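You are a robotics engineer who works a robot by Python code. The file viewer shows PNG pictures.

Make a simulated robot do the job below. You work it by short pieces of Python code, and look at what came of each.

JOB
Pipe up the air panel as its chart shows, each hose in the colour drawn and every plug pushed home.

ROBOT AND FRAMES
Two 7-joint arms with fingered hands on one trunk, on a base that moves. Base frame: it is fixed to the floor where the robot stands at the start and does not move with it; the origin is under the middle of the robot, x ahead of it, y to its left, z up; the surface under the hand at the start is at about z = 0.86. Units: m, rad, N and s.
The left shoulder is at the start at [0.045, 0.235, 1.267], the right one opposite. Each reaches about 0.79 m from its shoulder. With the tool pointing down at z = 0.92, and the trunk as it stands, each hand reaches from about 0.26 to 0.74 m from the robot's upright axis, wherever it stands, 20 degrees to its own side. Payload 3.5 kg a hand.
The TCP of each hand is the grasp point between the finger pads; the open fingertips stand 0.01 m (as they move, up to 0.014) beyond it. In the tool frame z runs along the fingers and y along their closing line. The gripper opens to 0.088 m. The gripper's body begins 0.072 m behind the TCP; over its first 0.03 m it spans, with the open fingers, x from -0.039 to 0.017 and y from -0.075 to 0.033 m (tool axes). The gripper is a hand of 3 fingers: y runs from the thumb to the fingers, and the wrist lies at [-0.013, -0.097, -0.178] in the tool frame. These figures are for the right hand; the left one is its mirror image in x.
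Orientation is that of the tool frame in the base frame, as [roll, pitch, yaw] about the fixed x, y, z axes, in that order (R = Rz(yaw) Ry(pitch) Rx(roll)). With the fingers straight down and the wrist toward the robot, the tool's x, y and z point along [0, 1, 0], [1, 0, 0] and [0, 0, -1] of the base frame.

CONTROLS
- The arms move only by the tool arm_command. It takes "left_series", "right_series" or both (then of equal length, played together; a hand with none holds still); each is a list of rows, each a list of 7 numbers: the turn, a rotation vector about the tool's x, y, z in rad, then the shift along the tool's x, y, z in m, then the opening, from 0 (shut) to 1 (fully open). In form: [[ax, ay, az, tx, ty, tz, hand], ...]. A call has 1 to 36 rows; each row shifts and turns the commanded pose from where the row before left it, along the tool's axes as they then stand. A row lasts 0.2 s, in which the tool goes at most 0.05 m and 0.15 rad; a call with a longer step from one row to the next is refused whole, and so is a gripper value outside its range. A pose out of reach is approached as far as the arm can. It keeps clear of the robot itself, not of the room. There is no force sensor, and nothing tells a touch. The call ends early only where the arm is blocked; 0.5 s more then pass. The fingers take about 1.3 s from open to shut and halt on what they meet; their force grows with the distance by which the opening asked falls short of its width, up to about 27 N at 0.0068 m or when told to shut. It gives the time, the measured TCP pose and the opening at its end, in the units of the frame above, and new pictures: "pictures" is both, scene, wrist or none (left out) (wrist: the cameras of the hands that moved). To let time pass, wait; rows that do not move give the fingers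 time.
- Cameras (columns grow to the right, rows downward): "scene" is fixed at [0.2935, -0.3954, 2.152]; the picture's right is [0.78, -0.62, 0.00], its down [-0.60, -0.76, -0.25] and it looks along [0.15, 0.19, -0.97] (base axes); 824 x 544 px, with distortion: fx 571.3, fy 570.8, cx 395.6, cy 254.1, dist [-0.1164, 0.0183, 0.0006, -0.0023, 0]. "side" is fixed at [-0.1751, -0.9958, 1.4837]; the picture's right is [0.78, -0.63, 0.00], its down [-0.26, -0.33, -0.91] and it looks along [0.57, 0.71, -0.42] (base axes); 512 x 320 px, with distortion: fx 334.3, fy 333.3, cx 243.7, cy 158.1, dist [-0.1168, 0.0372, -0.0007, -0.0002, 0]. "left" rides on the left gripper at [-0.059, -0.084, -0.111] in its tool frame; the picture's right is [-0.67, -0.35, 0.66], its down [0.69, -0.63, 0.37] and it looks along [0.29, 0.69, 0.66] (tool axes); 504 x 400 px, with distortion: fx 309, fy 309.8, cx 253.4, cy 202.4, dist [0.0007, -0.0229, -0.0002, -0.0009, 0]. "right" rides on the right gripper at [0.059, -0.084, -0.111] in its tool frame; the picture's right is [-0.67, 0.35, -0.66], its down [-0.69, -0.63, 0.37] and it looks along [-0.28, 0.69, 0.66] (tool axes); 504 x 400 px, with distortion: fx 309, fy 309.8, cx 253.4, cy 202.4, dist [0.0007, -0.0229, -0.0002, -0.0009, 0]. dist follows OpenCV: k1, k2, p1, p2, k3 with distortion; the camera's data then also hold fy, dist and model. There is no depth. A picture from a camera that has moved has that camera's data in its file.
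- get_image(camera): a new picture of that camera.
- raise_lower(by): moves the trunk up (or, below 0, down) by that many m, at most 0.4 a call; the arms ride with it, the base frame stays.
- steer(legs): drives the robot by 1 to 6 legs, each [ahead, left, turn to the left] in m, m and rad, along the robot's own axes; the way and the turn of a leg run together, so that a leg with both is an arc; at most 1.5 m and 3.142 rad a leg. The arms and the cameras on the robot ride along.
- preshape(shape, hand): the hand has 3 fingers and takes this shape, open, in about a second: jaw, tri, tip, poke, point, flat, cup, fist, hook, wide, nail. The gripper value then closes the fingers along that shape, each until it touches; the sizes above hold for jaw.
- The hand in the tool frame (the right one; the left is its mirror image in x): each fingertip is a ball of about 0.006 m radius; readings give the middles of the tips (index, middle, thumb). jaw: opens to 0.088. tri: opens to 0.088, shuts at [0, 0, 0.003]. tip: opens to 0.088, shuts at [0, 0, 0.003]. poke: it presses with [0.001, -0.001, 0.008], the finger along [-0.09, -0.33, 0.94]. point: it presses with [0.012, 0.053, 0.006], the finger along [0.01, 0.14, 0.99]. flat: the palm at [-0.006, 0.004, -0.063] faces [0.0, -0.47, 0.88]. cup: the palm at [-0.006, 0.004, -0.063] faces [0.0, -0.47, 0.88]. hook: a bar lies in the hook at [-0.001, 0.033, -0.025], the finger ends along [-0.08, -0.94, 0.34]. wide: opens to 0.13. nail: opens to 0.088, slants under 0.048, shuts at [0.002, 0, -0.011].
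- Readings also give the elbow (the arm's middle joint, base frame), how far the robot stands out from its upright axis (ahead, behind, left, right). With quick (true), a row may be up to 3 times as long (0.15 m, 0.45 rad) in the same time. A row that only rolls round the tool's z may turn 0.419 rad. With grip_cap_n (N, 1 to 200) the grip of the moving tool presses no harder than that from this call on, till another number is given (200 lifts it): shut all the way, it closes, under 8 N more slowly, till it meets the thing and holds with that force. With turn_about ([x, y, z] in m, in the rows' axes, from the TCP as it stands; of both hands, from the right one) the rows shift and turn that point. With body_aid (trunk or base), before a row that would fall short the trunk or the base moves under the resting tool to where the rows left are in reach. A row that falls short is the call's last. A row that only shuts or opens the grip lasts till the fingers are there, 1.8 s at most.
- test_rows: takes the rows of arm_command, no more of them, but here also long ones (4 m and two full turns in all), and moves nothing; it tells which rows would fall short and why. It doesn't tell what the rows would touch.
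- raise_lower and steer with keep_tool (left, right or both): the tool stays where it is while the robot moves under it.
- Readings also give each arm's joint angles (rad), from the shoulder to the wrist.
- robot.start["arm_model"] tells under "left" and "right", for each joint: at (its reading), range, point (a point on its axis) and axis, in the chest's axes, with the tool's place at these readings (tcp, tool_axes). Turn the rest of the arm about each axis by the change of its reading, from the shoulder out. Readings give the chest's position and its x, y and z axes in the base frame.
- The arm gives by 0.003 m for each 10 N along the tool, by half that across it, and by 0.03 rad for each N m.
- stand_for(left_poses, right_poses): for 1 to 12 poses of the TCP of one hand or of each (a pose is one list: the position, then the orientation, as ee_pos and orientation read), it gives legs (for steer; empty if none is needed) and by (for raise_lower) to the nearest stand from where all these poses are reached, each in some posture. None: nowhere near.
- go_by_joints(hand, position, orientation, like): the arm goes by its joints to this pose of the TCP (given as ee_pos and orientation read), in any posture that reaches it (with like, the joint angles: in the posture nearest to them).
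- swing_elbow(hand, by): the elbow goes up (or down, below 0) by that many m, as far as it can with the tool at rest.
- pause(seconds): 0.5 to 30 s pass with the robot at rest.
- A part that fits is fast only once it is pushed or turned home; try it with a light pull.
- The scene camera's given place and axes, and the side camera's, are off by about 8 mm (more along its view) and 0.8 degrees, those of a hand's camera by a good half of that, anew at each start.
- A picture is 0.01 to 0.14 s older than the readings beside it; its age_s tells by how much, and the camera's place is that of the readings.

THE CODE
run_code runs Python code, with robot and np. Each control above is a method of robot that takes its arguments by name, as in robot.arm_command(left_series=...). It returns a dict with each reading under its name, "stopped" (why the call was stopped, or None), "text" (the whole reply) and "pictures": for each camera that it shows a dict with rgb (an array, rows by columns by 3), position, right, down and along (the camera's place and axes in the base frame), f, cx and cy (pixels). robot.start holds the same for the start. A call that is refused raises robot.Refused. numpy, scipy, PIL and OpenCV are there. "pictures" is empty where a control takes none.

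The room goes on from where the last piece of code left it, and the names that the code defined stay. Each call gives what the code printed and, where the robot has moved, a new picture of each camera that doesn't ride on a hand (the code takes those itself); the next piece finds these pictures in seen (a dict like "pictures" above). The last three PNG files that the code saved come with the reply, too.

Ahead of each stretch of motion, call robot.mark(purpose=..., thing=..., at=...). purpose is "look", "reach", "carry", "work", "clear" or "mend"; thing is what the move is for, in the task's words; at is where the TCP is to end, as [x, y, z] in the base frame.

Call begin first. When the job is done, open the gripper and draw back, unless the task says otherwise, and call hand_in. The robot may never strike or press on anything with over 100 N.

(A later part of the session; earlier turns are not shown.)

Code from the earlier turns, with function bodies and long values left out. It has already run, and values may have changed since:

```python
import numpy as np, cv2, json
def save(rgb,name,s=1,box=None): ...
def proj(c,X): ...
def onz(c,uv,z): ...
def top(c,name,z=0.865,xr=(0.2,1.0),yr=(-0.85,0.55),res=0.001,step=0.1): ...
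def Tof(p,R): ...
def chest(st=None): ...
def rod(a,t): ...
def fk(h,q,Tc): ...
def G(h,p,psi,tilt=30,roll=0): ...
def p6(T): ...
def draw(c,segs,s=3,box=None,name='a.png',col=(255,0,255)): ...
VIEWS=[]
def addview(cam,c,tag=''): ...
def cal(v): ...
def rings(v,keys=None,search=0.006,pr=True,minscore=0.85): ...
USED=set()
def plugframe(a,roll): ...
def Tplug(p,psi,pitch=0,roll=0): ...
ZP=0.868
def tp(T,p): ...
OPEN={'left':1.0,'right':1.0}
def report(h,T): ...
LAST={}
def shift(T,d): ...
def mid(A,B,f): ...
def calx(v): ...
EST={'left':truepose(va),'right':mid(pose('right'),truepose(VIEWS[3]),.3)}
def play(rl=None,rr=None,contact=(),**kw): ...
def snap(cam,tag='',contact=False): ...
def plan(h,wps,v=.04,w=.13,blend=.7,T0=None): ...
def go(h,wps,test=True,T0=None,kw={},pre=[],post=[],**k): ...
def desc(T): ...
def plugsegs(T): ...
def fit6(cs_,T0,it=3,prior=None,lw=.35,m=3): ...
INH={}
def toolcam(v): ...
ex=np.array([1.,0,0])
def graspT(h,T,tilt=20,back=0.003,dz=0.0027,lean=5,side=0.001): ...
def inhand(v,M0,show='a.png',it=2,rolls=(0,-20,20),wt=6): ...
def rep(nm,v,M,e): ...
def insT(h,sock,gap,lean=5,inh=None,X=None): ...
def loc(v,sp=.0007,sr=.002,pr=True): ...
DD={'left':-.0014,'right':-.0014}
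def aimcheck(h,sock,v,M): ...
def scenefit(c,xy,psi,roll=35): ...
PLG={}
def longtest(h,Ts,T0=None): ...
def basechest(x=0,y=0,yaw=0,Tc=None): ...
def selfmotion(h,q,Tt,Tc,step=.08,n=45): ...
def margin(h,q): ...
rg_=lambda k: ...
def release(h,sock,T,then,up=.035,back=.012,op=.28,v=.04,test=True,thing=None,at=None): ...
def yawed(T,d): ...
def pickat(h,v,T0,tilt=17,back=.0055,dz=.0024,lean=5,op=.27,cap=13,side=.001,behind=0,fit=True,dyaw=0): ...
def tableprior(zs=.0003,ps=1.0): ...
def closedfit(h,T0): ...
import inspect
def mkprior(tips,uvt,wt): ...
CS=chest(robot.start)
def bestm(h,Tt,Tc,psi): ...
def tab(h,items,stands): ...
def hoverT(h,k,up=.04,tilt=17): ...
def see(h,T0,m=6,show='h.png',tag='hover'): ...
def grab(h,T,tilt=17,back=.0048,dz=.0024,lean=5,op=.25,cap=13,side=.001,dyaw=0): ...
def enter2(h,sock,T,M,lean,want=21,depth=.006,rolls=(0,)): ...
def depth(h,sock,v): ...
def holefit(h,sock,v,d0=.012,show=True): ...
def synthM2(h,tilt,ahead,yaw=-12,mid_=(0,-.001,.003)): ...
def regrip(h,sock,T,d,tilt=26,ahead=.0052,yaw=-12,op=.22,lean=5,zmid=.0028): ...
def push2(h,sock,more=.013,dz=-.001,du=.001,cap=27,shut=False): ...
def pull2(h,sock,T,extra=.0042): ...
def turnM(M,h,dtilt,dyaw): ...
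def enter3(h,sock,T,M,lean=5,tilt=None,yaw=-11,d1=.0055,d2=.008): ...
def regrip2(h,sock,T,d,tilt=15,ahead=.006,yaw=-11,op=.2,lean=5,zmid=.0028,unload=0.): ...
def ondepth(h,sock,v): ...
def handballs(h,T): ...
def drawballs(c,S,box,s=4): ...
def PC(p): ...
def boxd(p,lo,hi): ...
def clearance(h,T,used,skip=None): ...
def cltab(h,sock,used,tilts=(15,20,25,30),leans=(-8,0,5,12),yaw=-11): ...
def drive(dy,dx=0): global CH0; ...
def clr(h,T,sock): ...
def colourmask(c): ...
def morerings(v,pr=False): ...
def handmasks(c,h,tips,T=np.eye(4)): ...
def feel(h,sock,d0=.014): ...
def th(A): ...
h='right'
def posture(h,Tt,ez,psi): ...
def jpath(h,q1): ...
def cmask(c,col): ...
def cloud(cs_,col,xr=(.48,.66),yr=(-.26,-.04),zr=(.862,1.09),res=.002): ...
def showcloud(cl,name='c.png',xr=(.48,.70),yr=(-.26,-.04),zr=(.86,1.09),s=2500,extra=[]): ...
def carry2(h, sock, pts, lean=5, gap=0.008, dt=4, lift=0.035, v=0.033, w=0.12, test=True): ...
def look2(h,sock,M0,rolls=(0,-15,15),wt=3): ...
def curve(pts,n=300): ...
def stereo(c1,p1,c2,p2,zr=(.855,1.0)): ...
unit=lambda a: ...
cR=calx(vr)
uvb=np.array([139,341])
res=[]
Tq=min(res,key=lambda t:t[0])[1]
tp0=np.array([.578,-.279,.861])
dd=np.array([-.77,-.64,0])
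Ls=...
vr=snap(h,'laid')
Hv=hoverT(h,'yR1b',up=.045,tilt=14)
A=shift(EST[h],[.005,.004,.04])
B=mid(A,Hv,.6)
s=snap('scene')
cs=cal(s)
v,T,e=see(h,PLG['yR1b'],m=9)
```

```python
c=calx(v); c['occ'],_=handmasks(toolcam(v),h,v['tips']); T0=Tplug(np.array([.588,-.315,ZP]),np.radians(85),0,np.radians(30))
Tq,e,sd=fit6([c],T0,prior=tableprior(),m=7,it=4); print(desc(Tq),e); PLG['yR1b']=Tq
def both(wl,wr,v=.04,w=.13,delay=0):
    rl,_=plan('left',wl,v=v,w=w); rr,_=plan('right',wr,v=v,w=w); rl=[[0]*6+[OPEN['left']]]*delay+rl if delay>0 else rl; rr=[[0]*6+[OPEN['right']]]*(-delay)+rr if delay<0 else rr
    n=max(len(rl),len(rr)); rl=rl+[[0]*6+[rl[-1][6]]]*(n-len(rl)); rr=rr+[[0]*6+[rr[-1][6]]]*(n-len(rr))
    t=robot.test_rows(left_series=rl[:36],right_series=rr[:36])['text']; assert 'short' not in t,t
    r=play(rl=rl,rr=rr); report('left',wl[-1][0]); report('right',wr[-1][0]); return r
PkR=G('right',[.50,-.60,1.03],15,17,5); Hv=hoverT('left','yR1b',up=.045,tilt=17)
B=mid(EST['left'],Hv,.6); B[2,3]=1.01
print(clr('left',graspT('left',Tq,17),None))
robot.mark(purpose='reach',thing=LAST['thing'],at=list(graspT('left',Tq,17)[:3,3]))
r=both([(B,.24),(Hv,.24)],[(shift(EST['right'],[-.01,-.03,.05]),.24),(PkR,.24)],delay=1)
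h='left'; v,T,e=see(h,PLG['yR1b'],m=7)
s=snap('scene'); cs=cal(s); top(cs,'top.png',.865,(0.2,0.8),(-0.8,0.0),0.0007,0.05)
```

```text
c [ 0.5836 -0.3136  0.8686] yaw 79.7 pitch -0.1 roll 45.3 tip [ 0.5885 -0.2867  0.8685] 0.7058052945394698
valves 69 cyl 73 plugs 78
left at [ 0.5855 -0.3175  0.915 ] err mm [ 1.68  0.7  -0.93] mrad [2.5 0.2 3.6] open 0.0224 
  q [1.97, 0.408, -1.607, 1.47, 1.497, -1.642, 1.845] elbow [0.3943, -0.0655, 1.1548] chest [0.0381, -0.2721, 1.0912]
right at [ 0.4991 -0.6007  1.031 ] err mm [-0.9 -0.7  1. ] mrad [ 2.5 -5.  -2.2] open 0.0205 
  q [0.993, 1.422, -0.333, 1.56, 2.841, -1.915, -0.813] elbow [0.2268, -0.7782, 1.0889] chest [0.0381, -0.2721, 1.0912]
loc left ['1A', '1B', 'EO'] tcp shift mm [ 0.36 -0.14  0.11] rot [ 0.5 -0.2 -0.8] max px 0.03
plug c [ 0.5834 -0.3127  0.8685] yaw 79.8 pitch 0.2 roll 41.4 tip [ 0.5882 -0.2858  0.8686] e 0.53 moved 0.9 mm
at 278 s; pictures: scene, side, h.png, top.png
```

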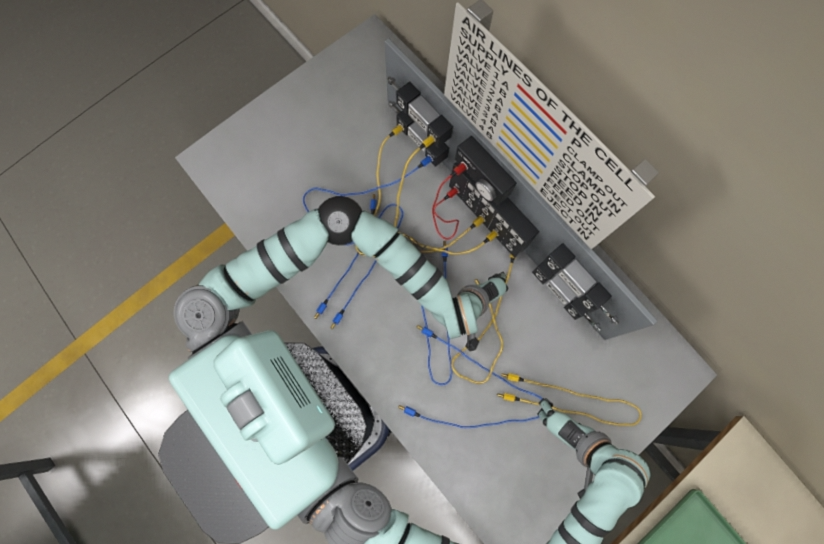

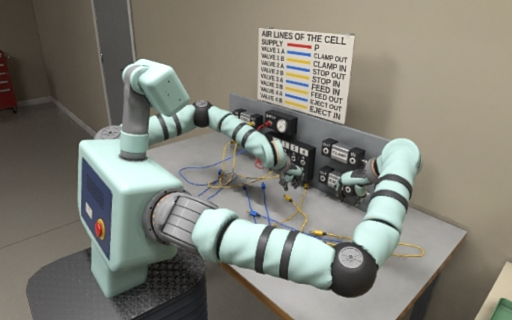

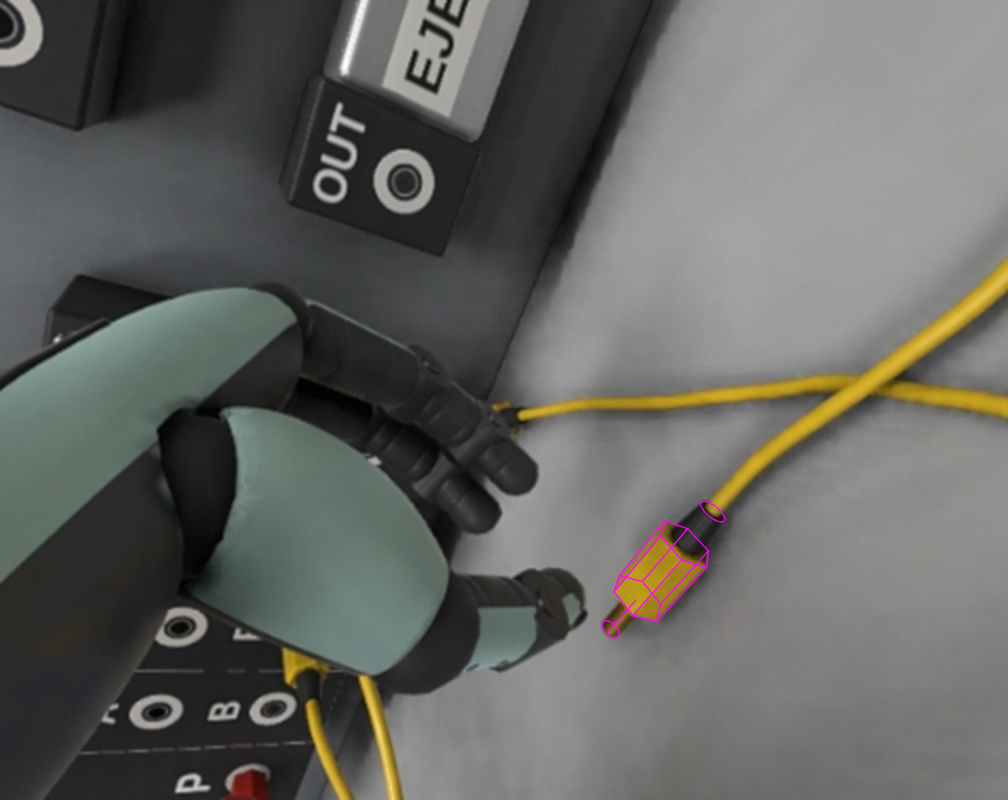

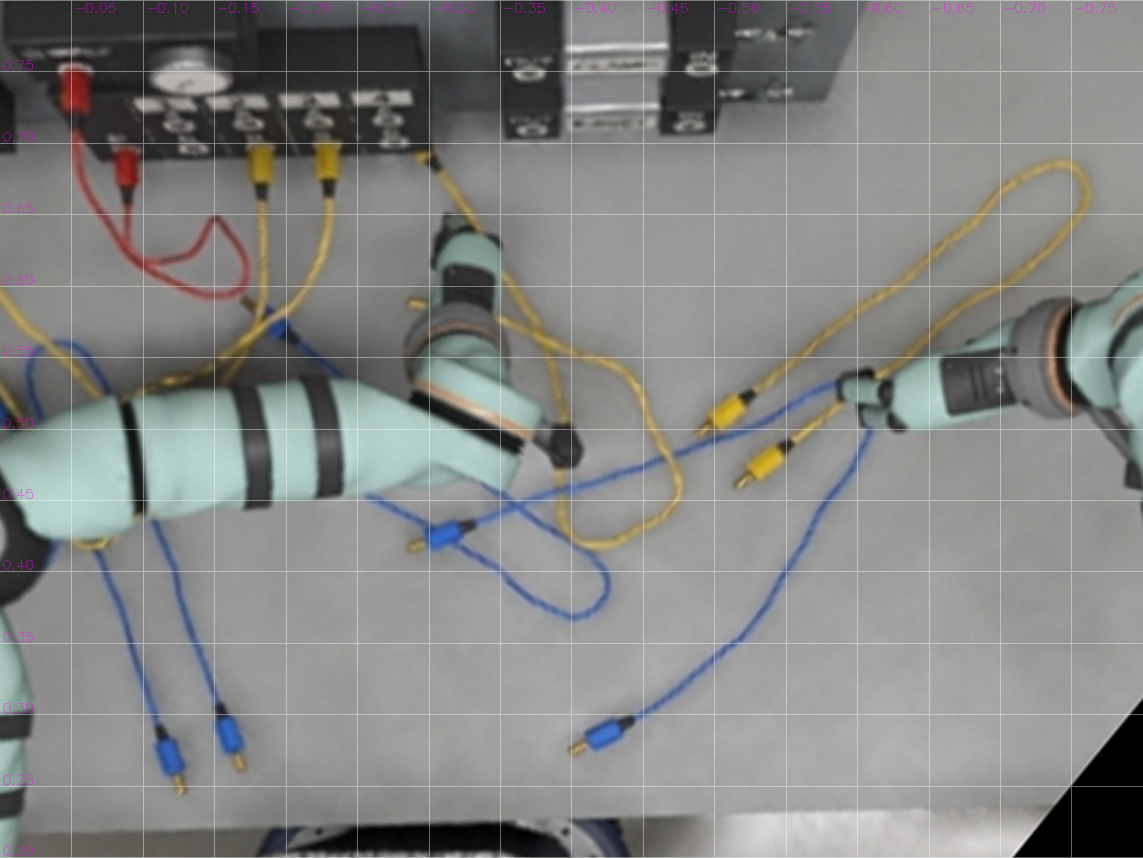

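```python
v1,M=grab(h,T,tilt=16,back=.005,dz=.0021,op=.24)
assert abs(M[2,3]-.004)<.002 and .002<M[0,3]<.007
Mx=carry2(h,'4B',[(.6,[.585,-.295,.925],1),(.97,lambda p:p+[-.02,0,.002],.7)],lean=0,dt=4,lift=.03)
v,T,M=look2(h,'4B',INH[h])
```

```text
left at [ 0.5824 -0.3178  0.8718] err mm [-1.05  0.03  1.17] mrad [ 1.8 -0.1  1.1] open 0.0224 
  q [1.89, 0.38, -1.639, 1.461, 1.398, -1.592, 1.883] elbow [0.3949, -0.0677, 1.1306] chest [0.0368, -0.2725, 1.0904]
closed c(mm) [ 4.  -2.5  3.5] tilt 15.7 yaw -1.3 tip(mm) [30.3 -3.2 10.9] e 0.63 tips [[-8.9, -12.3, -2.4], [4.5, -11.9, 2.6], [-3.0, 9.1, -1.2]] c [ 0.5818 -0.3127  0.8685] yaw 81.2 pitch 0.3 roll 31.1 
[[-0.005, 0.0091, 0.004], [0.0082, 0.0089, 0.0029], [0.0016, -0.0123, 0.0027]]
clear: [['valves', '70'], ['plugs', '65'], ['plugs', '29'], ['plugs', '18']]
left at [ 0.6413 -0.2866  0.9236] err mm [-0.63 -1.33 -1.74] mrad [-0.5 -3.9 -6.3] open 0.0076 
  q [1.686, 0.642, -1.274, 1.216, 2.035, -1.0, -0.571] elbow [0.3938, 0.0233, 1.1011] chest [0.0374, -0.2719, 1.0916]
loc left ['4A'] tcp shift mm [ 0.19  0.72 -0.73] rot [0.4 0.5 0.6] max px 0.04
in hand c(mm) [5.8 1.2 8.9] tilt 23.1 yaw 1.6 tip(mm) [30.9  2.  19.6] e 0.85 tips [[-11.8, -8.5, 0.5], [0.5, -7.9, 6.4], [-6.9, 12.7, 4.3]] c [ 0.6496 -0.2873  0.918 ] yaw -1.5 pitch -3.2 roll 31.0 
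4B: tip depth -5.3 right 5.4 up -7.3 mm | axis right 3.1 up -3.2 deg
at 285 s; pictures: scene, side, a.png, w.png
```

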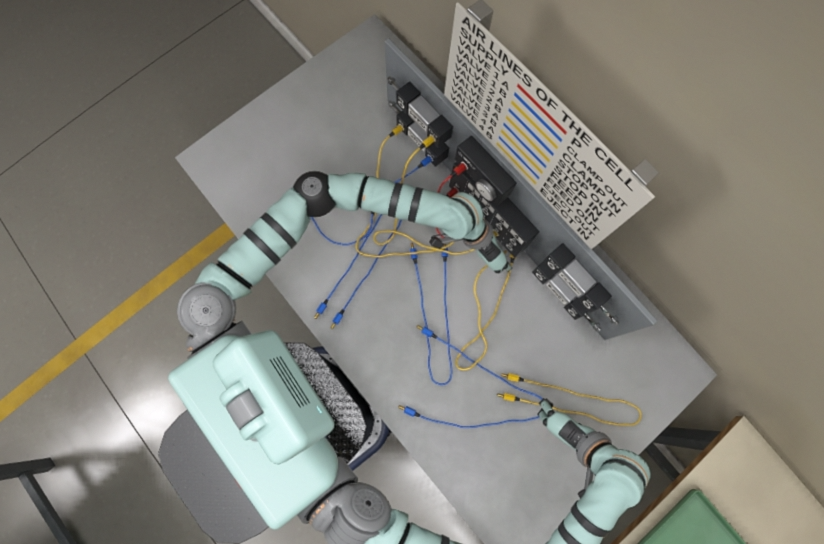

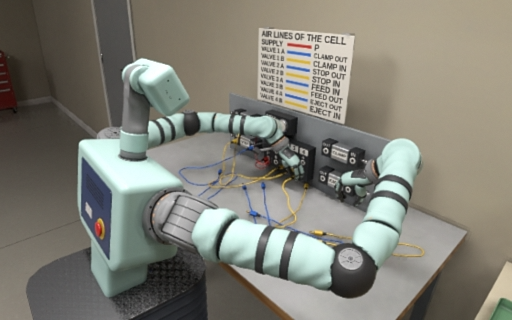

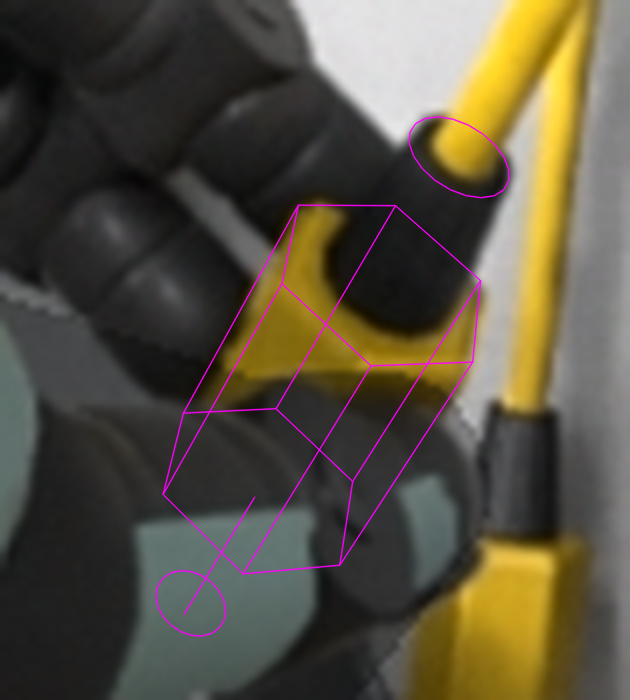

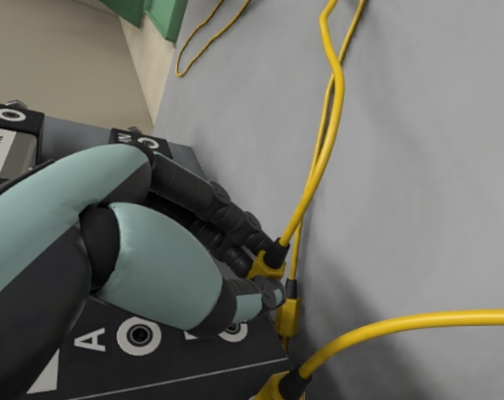

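```python
print(v['tipsread'],DD)
for tips in(v['tips'],v['tipsread'],.5*(v['tips']+v['tipsread'])):
    v2=dict(v); v2['tips']=tips; M2,e,sd=inhand(v2,INH[h],'a.png',rolls=(0,),wt=7); rep('x',v2,M2,e); aimcheck(h,'4B',v,M2)
morerings(v,True); print(v['rings'])
```

```text
[[-0.0049  0.0091  0.0028]
 [ 0.0082  0.0089  0.0029]
 [ 0.0021 -0.0117  0.0015]] {'left': -0.0014, 'right': -0.0014}
x c(mm) [ 4.5 -1.3  5.6] tilt 22.7 yaw 0.9 tip(mm) [29.8 -0.8 16.2] e 0.82 tips [[-9.2, -11.1, -2.8], [3.4, -10.6, 3.9], [-4.6, 10.2, 0.9]] c [ 0.6474 -0.2848  0.9206] yaw -0.8 pitch -2.8 roll 33.4 
4B: tip depth -7.5 right 2.6 up -4.5 mm | axis right 2.4 up -2.9 deg
x c(mm) [ 4.1 -1.8  4.8] tilt 22.8 yaw 1.2 tip(mm) [29.3 -1.3 15.4] e 0.84 tips [[-8.9, -11.1, -1.7], [3.2, -10.7, 3.3], [-3.4, 9.8, 2.2]] c [ 0.6467 -0.2842  0.9213] yaw -1.1 pitch -2.9 roll 34.3 
4B: tip depth -8.2 right 2.1 up -3.9 mm | axis right 2.7 up -2.9 deg
x c(mm) [ 4.1 -1.5  5.1] tilt 23.6 yaw 1.9 tip(mm) [29.1 -0.6 16. ] e 0.82 tips [[-8.5, -11.2, -2.3], [3.7, -10.5, 3.7], [-3.8, 10.0, 1.5]] c [ 0.6467 -0.2846  0.921 ] yaw -1.8 pitch -3.7 roll 33.9 
4B: tip depth -8.2 right 2.8 up -4.6 mm | axis right 3.4 up -3.7 deg
  4B [0.11 0.07] rms 0.11 frac 0.45 False
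  EO [-6.41  2.37] rms 0.23 frac 0.29 False
{'4A': array([139.271 , 334.5549])}
at 285 s; pictures: a.png
```

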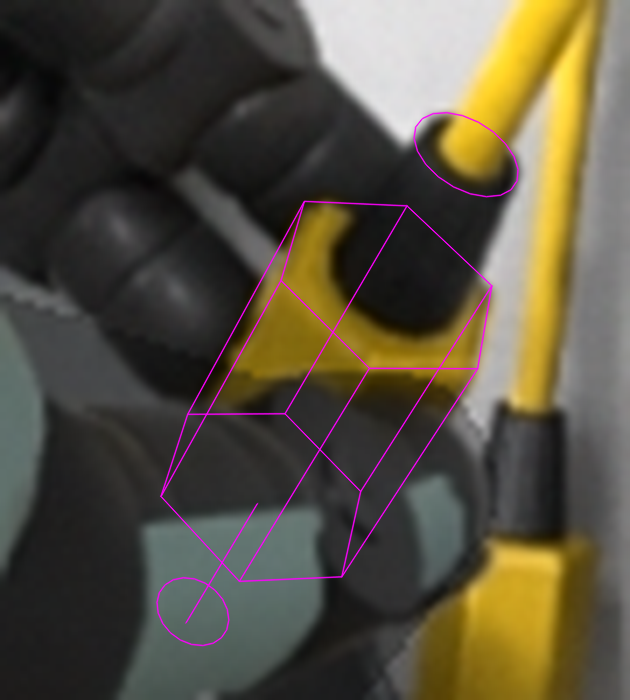

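```python
look2.__defaults__=((0,-15,15),7)
M2=mid(M2,M2,0); print(clr(h,insT(h,'4B',-.0055,0,M2),'4B'),'|',clr(h,insT(h,'4B',-.018,0,turnM(M2,h,4.5,-11)),'4B'))
v,T,M,d=enter3(h,'4B',T,M2,lean=0,tilt=28,yaw=-9)
```

```text
plugs 16 valves 17 gauge 30 | valves 9 gauge 13 plugs 14
aim c(mm) [ 3.9 -2.3  5.4] tilt 28.0 yaw -9.0 tip(mm) [27.7 -6.6 18.1]
loc left ['CI'] tcp shift mm [0.29 0.16 0.13] rot [-0.2 -0.   0.5] max px 0.00
hand vs command: depth -0.3 right 0.6 up 1.8 mm [-6.2  5.2  4.2]
4B in bore: depth 7.7 axis right -1.2 up 0.9 deg | centre right 2.3 up -0.1 mm | e 0.82
c(mm) [ 3.2 -0.6  7.2] tilt 26.7 yaw -9.9 tip(mm) [27.3 -5.3 19.3] | tips (along,right,up) [[-10.9, 9.4, -0.8], [2.2, 7.8, 6.2], [-3.9, -12.1, 2.3]] TCP to face 25.9
at 286 s; pictures: scene, side, a.png
```

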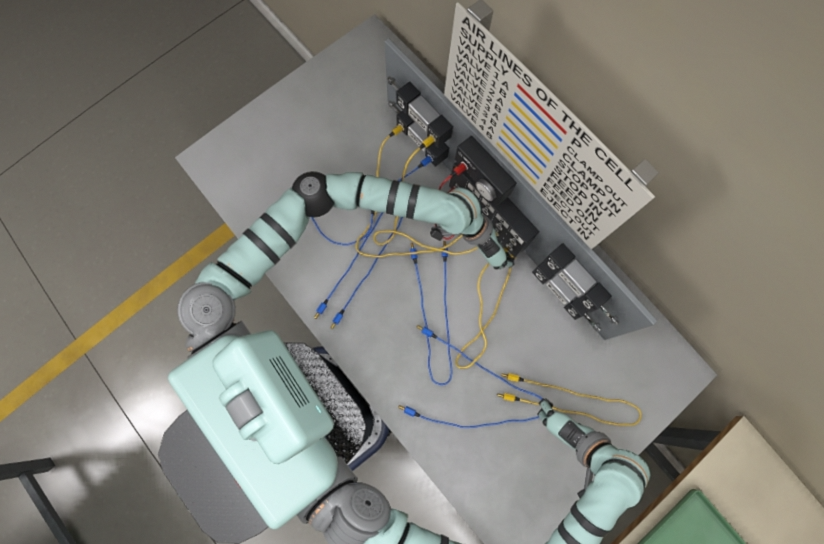

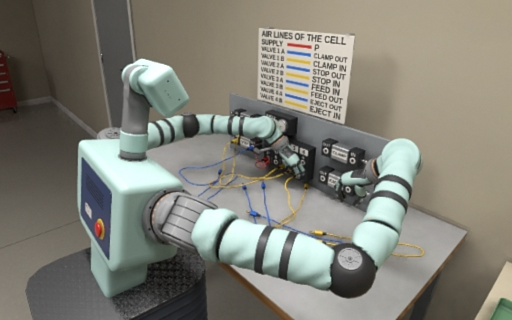

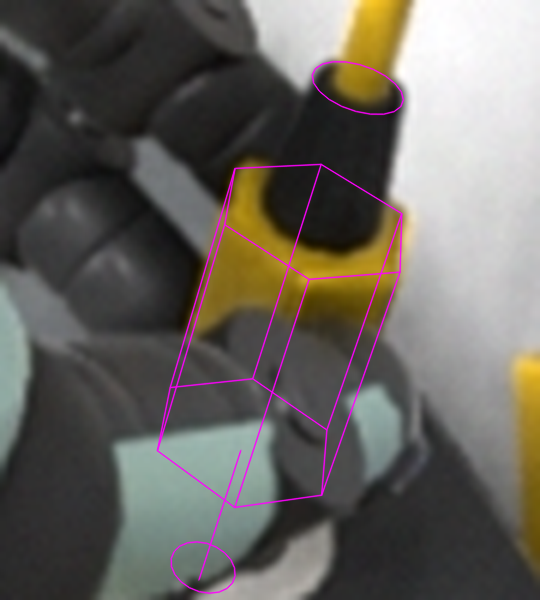

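```python
v,T,M,d=push2(h,'4B',more=.0145,dz=-.0008,du=.001); d=ondepth(h,'4B',v); save(v['rgb'],'w.png')
```

```text
loc left ['CI', 'EI'] tcp shift mm [-0.24  0.68  0.44] rot [-0.1 -1.3 -0.1] max px 0.01
hand vs command: depth -4.2 right 0.2 up 2.1 mm [-1.5  5.1 -0.5]
4B in bore: depth 16.6 axis right -2.7 up 1.7 deg | centre right 1.2 up -0.3 mm | e 0.89
c(mm) [ 1.9 -0.1  6.2] tilt 25.9 yaw -11.7 tip(mm) [26.  -5.7 17.9] | tips (along,right,up) [[-8.9, 8.9, -1.7], [3.9, 7.6, 5.9], [-3.4, -11.7, 2.0]] TCP to face 15.3
4B depth on axis 15.21
at 288 s; pictures: scene, side, a.png, w.png
```

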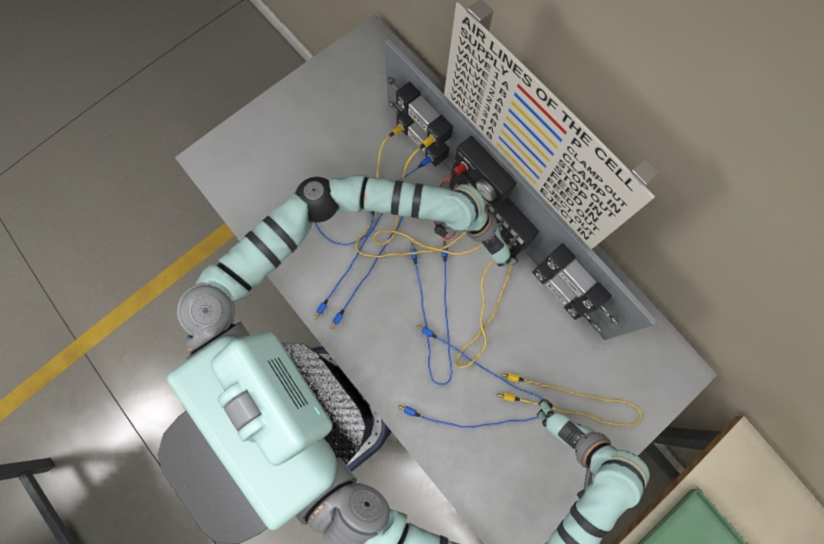

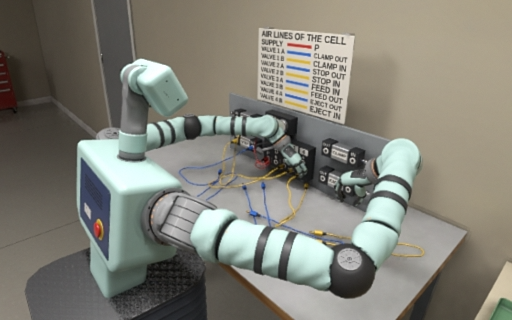

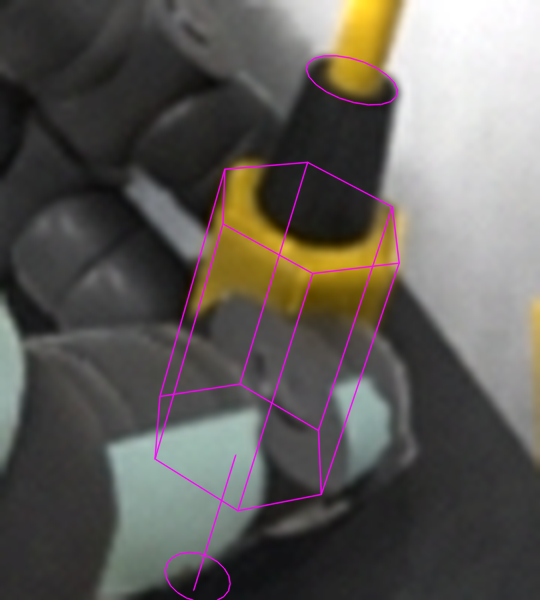

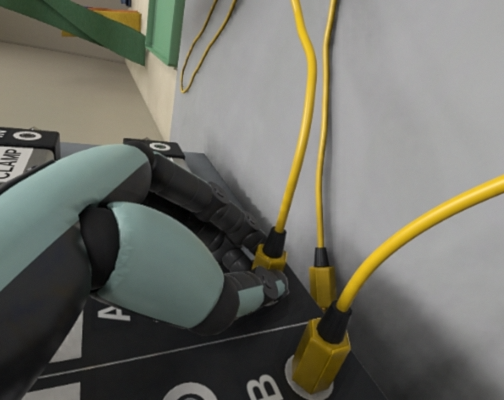

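```python
v,T,M,d=pull2(h,'4B',T,extra=.0036); d=ondepth(h,'4B',v)
s=snap('scene'); cs=cal(s); top(cs,'top.png',.865,(0.2,0.8),(-0.8,0.0),0.0007,0.05)
cL=calx(v); top(cL,'b.png',.865,(0.45,0.75),(-0.55,-0.2),0.0004,0.025)
```

```text
loc left ['CI'] tcp shift mm [0.03 0.02 0.  ] rot [-0.   0.   0.1] max px 0.00
hand vs command: depth 0.6 right -0.0 up 1.1 mm [2.5 1.8 4.7]
4B in bore: depth 16.9 axis right 0.1 up 1.7 deg | centre right 1.6 up -0.3 mm | e 0.85
c(mm) [ 4.9 -0.9  7.5] tilt 26.2 yaw -8.6 tip(mm) [29.1 -5.  19.4] | tips (along,right,up) [[-10.6, 8.4, -0.9], [0.6, 7.9, 5.6], [-3.5, -11.5, 3.0]] TCP to face 18.2
4B depth on axis 15.81
at 290 s; pictures: scene, side, a.png, top.png, b.png
```

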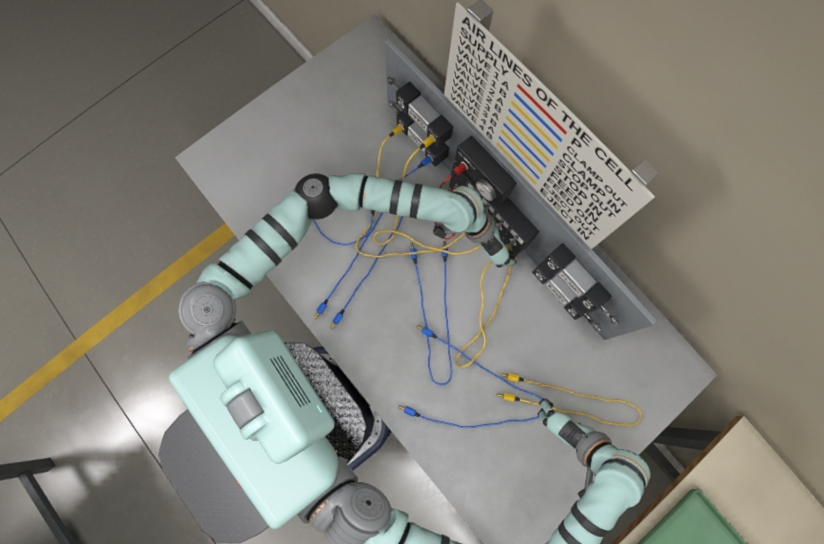

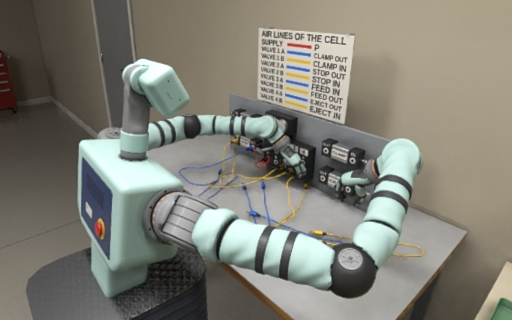

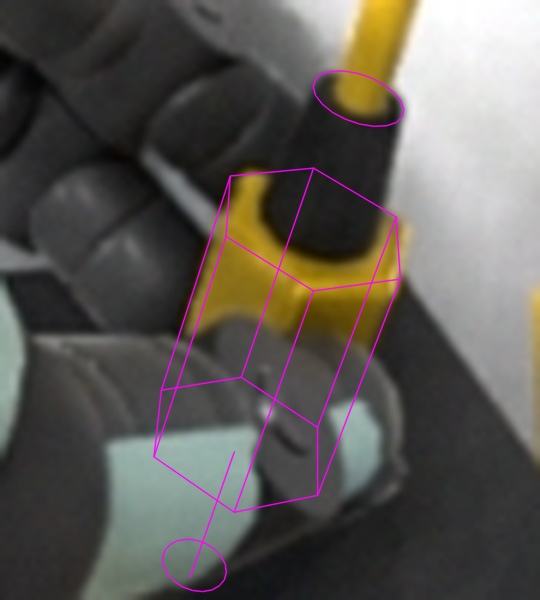

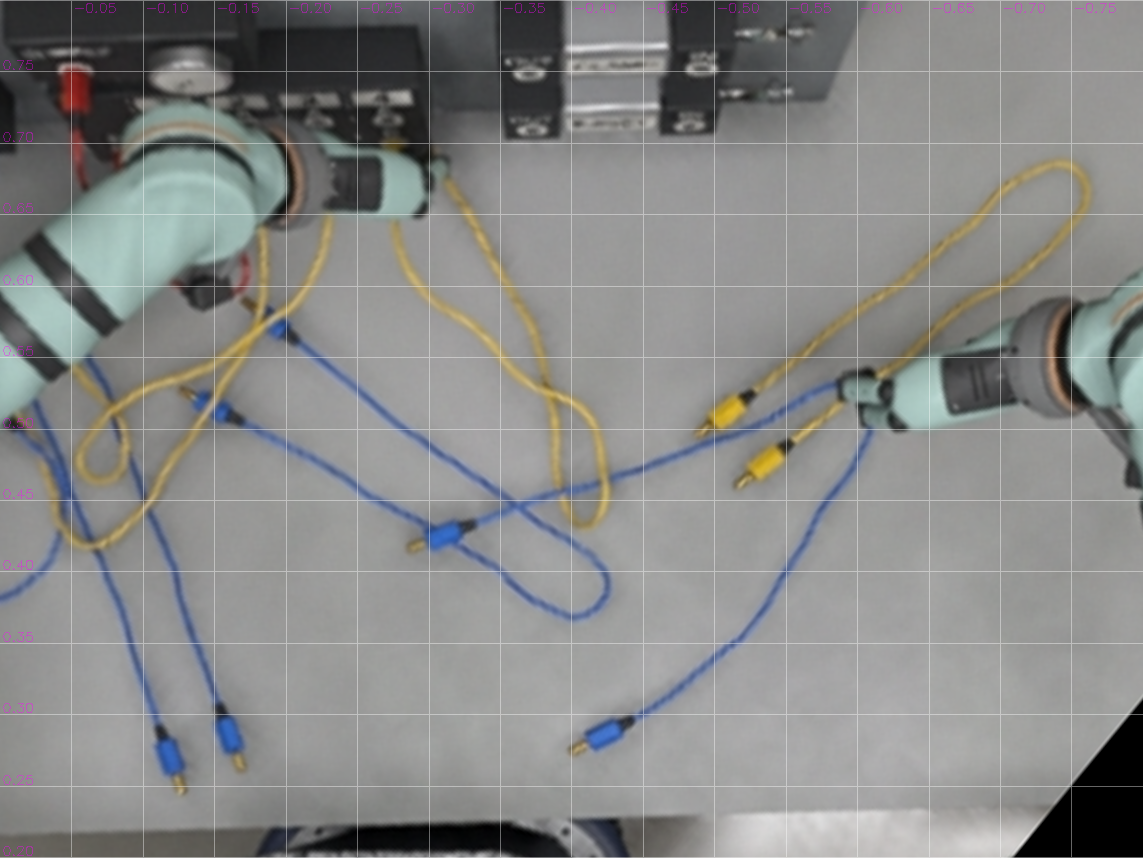

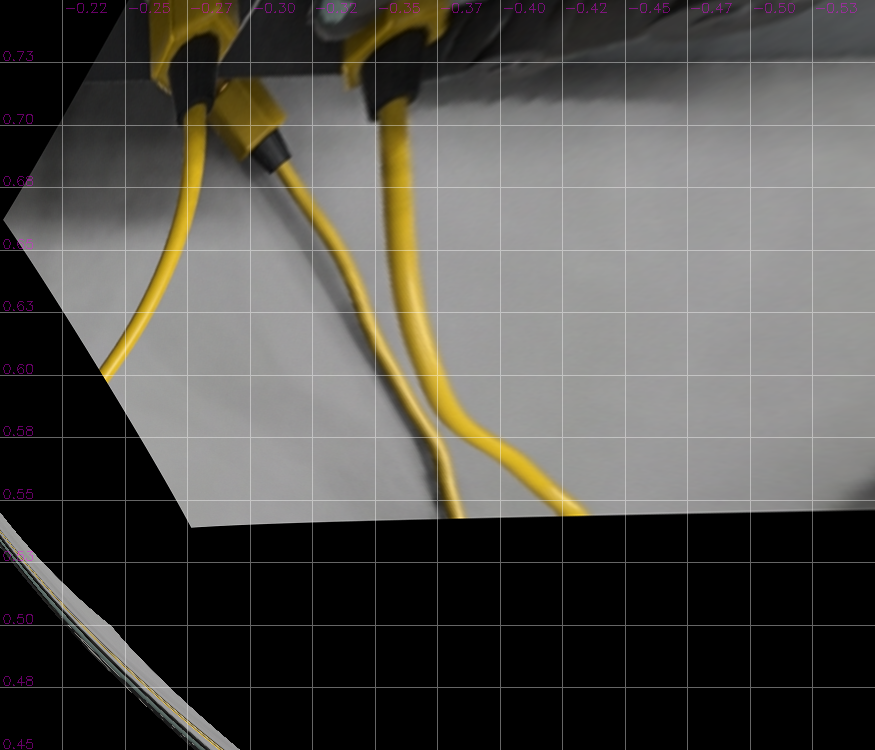

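```python
USED.add('4B')
for k,(xy,psi) in dict(yR2a=((.511,-.508),127),yR2b=((.476,-.535),128),bR1=((.425,-.31),110),bR2=((.285,-.423),120)).items():
    Tq,e=scenefit(cs,xy,psi); PLG[k]=Tq; print(k,desc(Tq),round(e,2))
def sf(h,items):
    Ts=[graspT(h,PLG[k],15,.005,.002,5) if k in PLG else insT(h,k,-.022,3,synthM2(h,24,.0045,-9)) for k in items]
    try: r=robot.stand_for(**{h+'_poses':[[float(x) for x in p6(t)] for t in Ts]}); print(h,items,r['text'][:200].replace('\n',' '))
    except Exception as ex_: print(h,items,ex_)
for it in(['EI','CI','yR2a','yR2b'],['bR2'],['bR1'],['bM1'],['bM2'],['bM1','bM2'],['bR2','EO'],['EI','CI','yR2a','yR2b','bR2','bR1','bM1','bM2']): sf('left',it)
for it in(['bR2'],['bR1'],['yR2b'],['bM1'],['bM2']): sf('right',it)
```

```text
yR2a c [ 0.5108 -0.508   0.8685] yaw 127.1 pitch 0.0 roll 35.0 tip [ 0.4943 -0.4862  0.8685] 0.7
yR2b c [ 0.4758 -0.5352  0.8685] yaw 128.7 pitch 0.0 roll 35.0 tip [ 0.4587 -0.5139  0.8685] 0.47
bR1 c [ 0.4253 -0.3104  0.8685] yaw 110.2 pitch 0.0 roll 35.0 tip [ 0.4159 -0.2848  0.8685] 0.65
bR2 c [ 0.286  -0.422   0.8685] yaw 117.9 pitch 0.0 roll 35.0 tip [ 0.2732 -0.3979  0.8685] 0.44
left ['EI', 'CI', 'yR2a', 'yR2b'] legs: [[0.15, -0.225, 0.0]] by: 0.0
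left ['bR2'] legs: [[-0.075, -0.075, 0.0]] by: 0.0
left ['bR1'] legs: [] by: 0.0
left ['bM1'] legs: [] by: 0.0
left ['bM2'] legs: [] by: 0.0
left ['bM1', 'bM2'] legs: [] by: 0.0
left ['bR2', 'EO'] legs: [[0.0, 0.0, -0.524]] by: 0.0
left ['EI', 'CI', 'yR2a', 'yR2b', 'bR2', 'bR1', 'bM1', 'bM2'] legs: [[-0.075, -0.075, 0.0], [0.0, 0.0, -1.047]] by: 0.1
right ['bR2'] legs: [] by: 0.0
right ['bR1'] legs: [] by: -0.1
right ['yR2b'] legs: [] by: -0.1
right ['bM1'] legs: [[0.0, 0.075, 0.0]] by: 0.0
right ['bM2'] legs: [[0.0, 0.075, 0.0]] by: 0.0
at 290 s; pictures: scene, side
```

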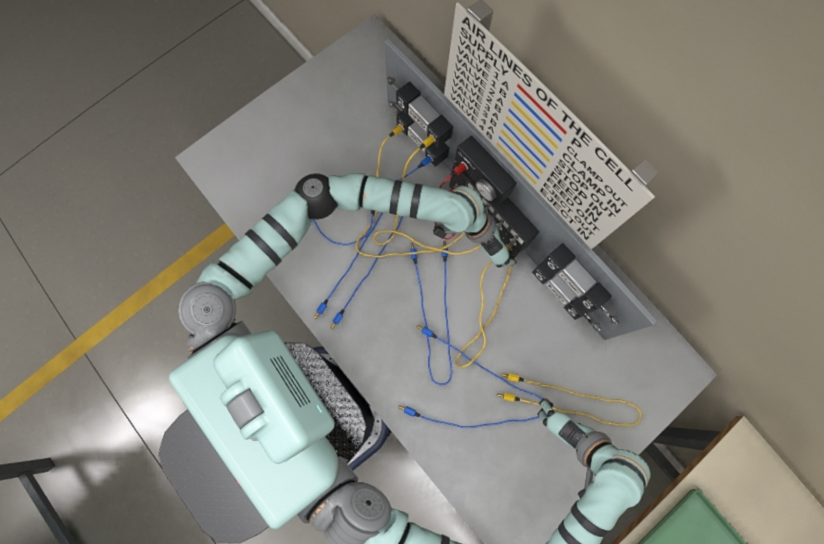

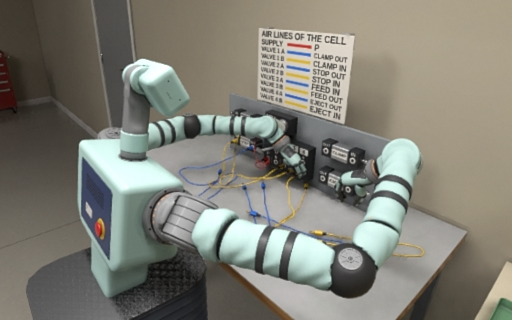

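```python
def bodygap(h,q,Tc):
    Tq,pts,_=fk(h,q,Tc); Ti=np.linalg.inv(Tc); P=[(pts[3]*(1-f)+pts[5]*f,.045) for f in np.linspace(0,1,5)]+handballs(h,Tq)[-8:]
    return min(boxd(tp(Ti,p),[-.12,-.16,-.30],[.10,.16,.12])-r for p,r in P)
def opts(h,k,Tc,lab='',tilt=15,lean=5):
    Tq=PLG[k]; psi=np.degrees(np.arctan2(Tq[1,0],Tq[0,0])); psi=psi+360 if (h=='left' and psi<-130) else psi; Tt=graspT(h,Tq,tilt,.005,.002,lean); kk=psi if h=='left' else -psi
    o=[]
    for q0 in([1.7,.7,-1.3,1.5,2.,-1.7,np.clip(-.4+np.radians(kk)*1.3,-2.5,3.2)],[1.2,1.0,-1.2,1.8,np.clip(1.5+np.radians(kk)*.2,-2,2),-1.,np.clip(np.radians(kk),-2.5,3.)]):
        o+=[(margin(h,q),q,e) for q,e in selfmotion(h,np.array(q0),Tt,Tc,step=.1,n=32) if q[5]<0 and e[2]>.97]
    o=[(min(m,bodygap(h,q,Tc)*6),m,q,e) for m,q,e in o if m>-.2]
    if not o: print(lab,h,k,'none'); return
    b=max(o,key=lambda t:t[0]); print(lab,h,k,'margin %.2f gap %.3f'%(b[1],bodygap(h,b[2],Tc)),np.round(b[2],2),'elbow',np.round(b[3],2)); return b[2]
T00=Tof([0,.27,0],np.eye(3))@chest(); print(np.round(T00[:3,3],3))
for yb in(-.45,-.52,-.6):
    for k in('yR2a','yR2b','bR1','bR2'): opts('left',k,basechest(0,yb,0,T00),'y%.2f'%yb)
for xb,yb in((0,-.27),(-.075,-.345),(0,-.35)):
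    for k in('bR2','bM1','bM2'): opts('left',k,basechest(xb,yb,0,T00),'x%.2f y%.2f'%(xb,yb))
for yb in(-.27,-.45,-.52): opts('right','bR2',basechest(0,yb,0,T00),'y%.2f'%yb); opts('right','bR2',basechest(0,yb,0,CS),'hi y%.2f'%yb)
```

```text
[ 0.038 -0.     1.091]
y-0.45 left yR2a margin 0.39 gap 0.140 [ 2.22 -0.01 -2.04  1.13  2.32 -1.84  2.59] elbow [ 0.35 -0.38  1.18]
y-0.45 left yR2b margin 0.31 gap 0.121 [ 2.28 -0.1  -2.04  1.11  2.43 -1.87  2.68] elbow [ 0.33 -0.4   1.18]
y-0.45 left bR1 margin 0.17 gap 0.125 [ 2.54  0.42 -2.38  2.26  1.65 -1.25  2.83] elbow [ 0.33 -0.27  1.3 ]
y-0.45 left bR2 margin 0.04 gap 0.008 [ 2.86 -0.04 -2.01  2.18  2.3  -1.18  2.96] elbow [ 0.22 -0.42  1.31]
y-0.52 left yR2a margin 0.39 gap 0.152 [ 2.29  0.18 -2.14  1.44  2.23 -1.65  2.61] elbow [ 0.36 -0.4   1.22]
y-0.52 left yR2b margin 0.35 gap 0.125 [ 2.42  0.04 -2.21  1.45  2.39 -1.56  2.62] elbow [ 0.33 -0.44  1.23]
y-0.52 left bR1 margin 0.13 gap 0.137 [ 2.43  0.72 -2.44  2.39  1.46 -1.41  2.83] elbow [ 0.34 -0.25  1.29]
y-0.52 left bR2 margin -0.02 gap -0.006 [ 2.97 -0.04 -2.15  2.42  2.07 -0.89  3.02] elbow [ 0.19 -0.49  1.32]
y-0.60 left yR2a margin 0.36 gap 0.166 [ 2.3   0.39 -2.21  1.7   2.06 -1.56  2.65] elbow [ 0.36 -0.42  1.24]
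y-0.60 left yR2b margin 0.29 gap 0.147 [ 2.43  0.24 -2.27  1.74  2.19 -1.44  2.68] elbow [ 0.34 -0.47  1.26]
y-0.60 left bR1 margin 0.06 gap 0.164 [ 0.75  1.09 -0.61  2.45  1.66 -2.74  2.48] elbow [ 0.24 -0.12  0.97]
y-0.60 left bR2 none
x0.00 y-0.27 left bR2 margin 0.08 gap 0.019 [ 2.65 -0.32 -1.81  1.38  2.61 -1.8   2.91] elbow [ 0.23 -0.29  1.22]
x0.00 y-0.27 left bM1 margin -0.17 gap 0.117 [ 2.64  0.28 -2.49  2.21  3.02 -1.15  3.17] elbow [ 0.3  -0.14  1.31]
x0.00 y-0.27 left bM2 none
x-0.07 y-0.34 left bR2 margin 0.26 gap 0.055 [ 2.68 -0.14 -2.05  1.63  2.46 -1.46  2.71] elbow [ 0.18 -0.33  1.26]
x-0.07 y-0.34 left bM1 margin -0.11 gap 0.154 [ 2.53  0.49 -2.68  2.07  2.82 -1.28  3.08] elbow [ 0.26 -0.14  1.3 ]
x-0.07 y-0.34 left bM2 margin -0.09 gap 0.156 [ 2.52  0.39 -2.61  1.95  2.96 -1.36  3.09] elbow [ 0.26 -0.17  1.29]
x0.00 y-0.35 left bR2 margin 0.10 gap 0.015 [ 2.78 -0.17 -1.9   1.78  2.52 -1.48  2.9 ] elbow [ 0.22 -0.34  1.27]
x0.00 y-0.35 left bM1 margin -0.13 gap 0.122 [ 2.62  0.42 -2.69  2.35  2.76 -1.02  3.1 ] elbow [ 0.31 -0.17  1.32]
x0.00 y-0.35 left bM2 margin -0.09 gap 0.122 [ 2.64  0.32 -2.62  2.23  2.95 -1.1   3.06] elbow [ 0.3  -0.2   1.31]
y-0.27 right bR2 margin 0.04 gap 0.175 [ 1.79  1.05 -1.71  2.17  2.82 -1.76 -1.88] elbow [ 0.35 -0.66  1.15]
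hi y-0.27 right bR2 margin 0.37 gap 0.219 [ 1.08  0.74 -1.49  1.68  2.49 -2.   -1.92] elbow [ 0.29 -0.64  1.15]
y-0.45 right bR2 margin 0.04 gap 0.175 [ 1.55  0.42 -1.27  1.76  2.83 -2.04 -1.34] elbow [ 0.39 -0.69  1.04]
hi y-0.45 right bR2 margin 0.37 gap 0.169 [ 1.    0.15 -1.2   1.26  2.49 -2.35 -1.53] elbow [ 0.29 -0.66  1.08]
y-0.52 right bR2 margin 0.04 gap 0.175 [ 1.52  0.16 -1.16  1.51  2.82 -2.21 -1.2 ] elbow [ 0.38 -0.69  1.01]
hi y-0.52 right bR2 margin 0.33 gap 0.163 [ 1.17 -0.07 -1.33  0.93  2.52 -2.17 -1.73] elbow [ 0.29 -0.66  1.11]
at 290 s; pictures: none, as the robot has not moved
```

```python
for z in(.8,1.1): print(z,np.round(onz(cs,[(823,543),(823,470),(745,418),(620,543),(690,490),(720,543),(500,543)],z)[:,:2],2).tolist())
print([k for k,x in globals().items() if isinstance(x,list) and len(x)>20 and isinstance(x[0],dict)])
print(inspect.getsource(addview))
```

```text
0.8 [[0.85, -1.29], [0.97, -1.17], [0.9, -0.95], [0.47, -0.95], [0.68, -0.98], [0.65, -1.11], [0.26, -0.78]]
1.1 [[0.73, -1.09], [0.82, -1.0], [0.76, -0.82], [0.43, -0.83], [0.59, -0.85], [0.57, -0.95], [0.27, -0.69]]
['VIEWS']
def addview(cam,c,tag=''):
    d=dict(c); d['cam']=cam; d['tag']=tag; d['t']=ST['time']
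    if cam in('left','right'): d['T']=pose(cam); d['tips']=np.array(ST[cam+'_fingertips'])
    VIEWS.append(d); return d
at 290 s; pictures: none, as the robot has not moved
```

```python
Ls_=[x for x in VIEWS if x['cam']=='left']
pick=lambda t,tag:min([x for x in Ls_ if x['tag']==tag],key=lambda x:abs(x['t']-t))
va,vb,vc=pick(205,'FO'),pick(288,'4B'),pick(193,'hover')
def tri(obs):
    A=np.zeros((3,3)); b=np.zeros(3)
    for vv,uv in obs:
        c=cal(vv); d=unit(c['along']+c['right']*(uv[0]-c['cx'])/c['f']+c['down']*(uv[1]-c['cy'])/c['f']); P=np.eye(3)-np.outer(d,d); A+=P; b+=P@c['position']
    X=np.linalg.solve(A,b); return X,[np.round(proj(cal(vv),X)[0]-uv,1) for vv,uv in obs]
print(tri([(va,(171,89)),(vb,(143,60)),(vc,(134,104))]))
print(tri([(va,(74,25)),(vc,(48,53))]))
save(np.hstack([va['rgb'],vb['rgb'],vc['rgb']]),'b.png',1.2)
```

```text
(array([ 0.7583, -1.5192,  0.8335]), [array([-0.2, -0.8]), array([1.4, 2. ]), array([-0.5, -1.3])])
(array([ 0.6866, -1.7277,  1.2856]), [array([1.2, 0.8]), array([1.7, 1. ])])
at 290 s; pictures: b.png
```

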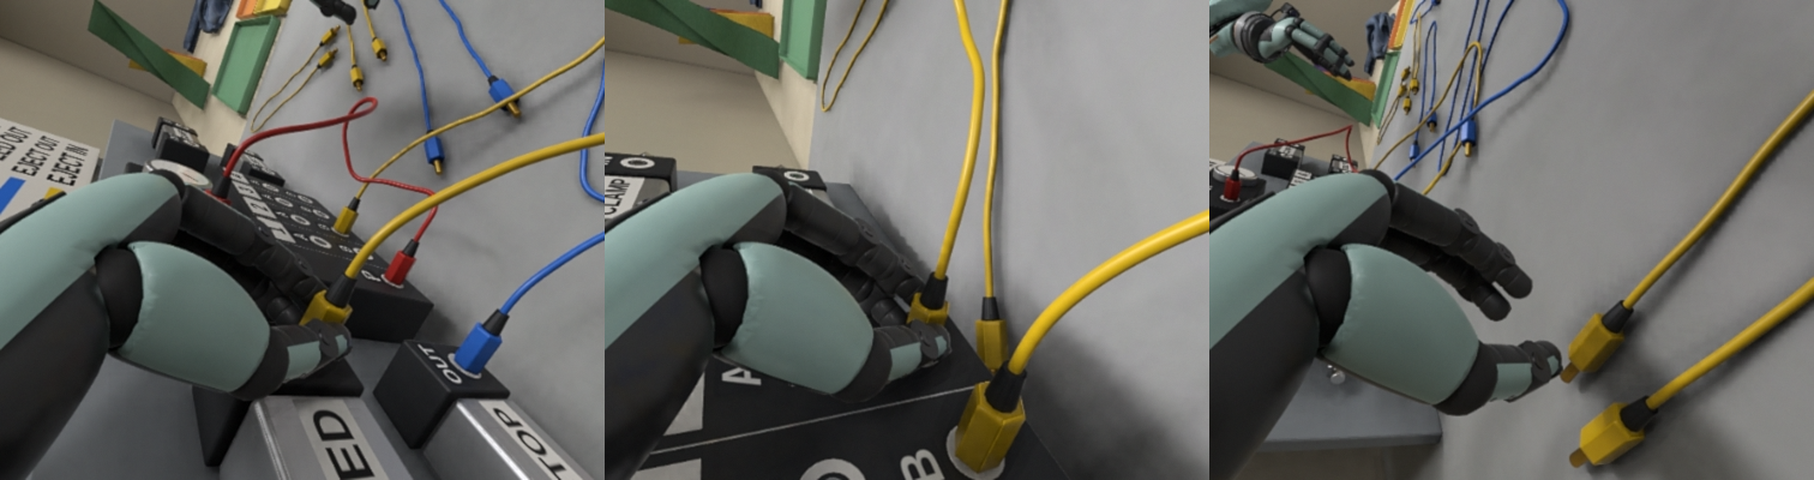

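```python
zc=.8712
H0=G(h,[.621,-.326,zc],20,12,0); H1=G(h,[.60,-.39,zc],30,12,0); H2=G(h,[.562,-.478,zc],45,12,0)
print(clr(h,H0,None),'|',clr(h,shift(H0,[0,0,.06]),None))
def th(A):
    B=mid(A,H0,.6); B[:3,3]=[.615,-.322,.955]; return [(B,.2),(shift(H0,[0,0,.035]),.2)]
print(longtest(h,[shift(T,[-.012,0,.035]),shift(H0,[0,0,.035]),H0,H1,H2]))
release(h,'4B',T,th,op=.22,up=.032,back=.018,thing='yellow hose under the valve block',at=H0[:3,3])
v=snap(h,'hook'); rings(v,pr=False); loc(v,.001,.003); cL=calx(v); save(v['rgb'],'w.png',1.5); top(cL,'b.png',.865,(0.45,0.75),(-0.55,-0.2),0.0004,0.025)
```

```text
plugs 29 cyl 42 valves 49 | plugs 32 cyl 44 valves 49
every row is in reach
left at [ 0.6208 -0.3241  0.9068] err mm [-0.2  1.9  0.6] mrad [-2.5 -0.5 -1.6] open 0.0181 
  q [1.803, 0.569, -1.471, 1.269, 1.84, -0.874, 0.044] elbow [0.3975, -0.0095, 1.1271] chest [0.0377, -0.2707, 1.0911]
loc left ['EI'] tcp shift mm [0.3  0.17 0.27] rot [-0.3 -0.4  0.6] max px 0.00
at 293 s; pictures: scene, side, w.png, b.png
```

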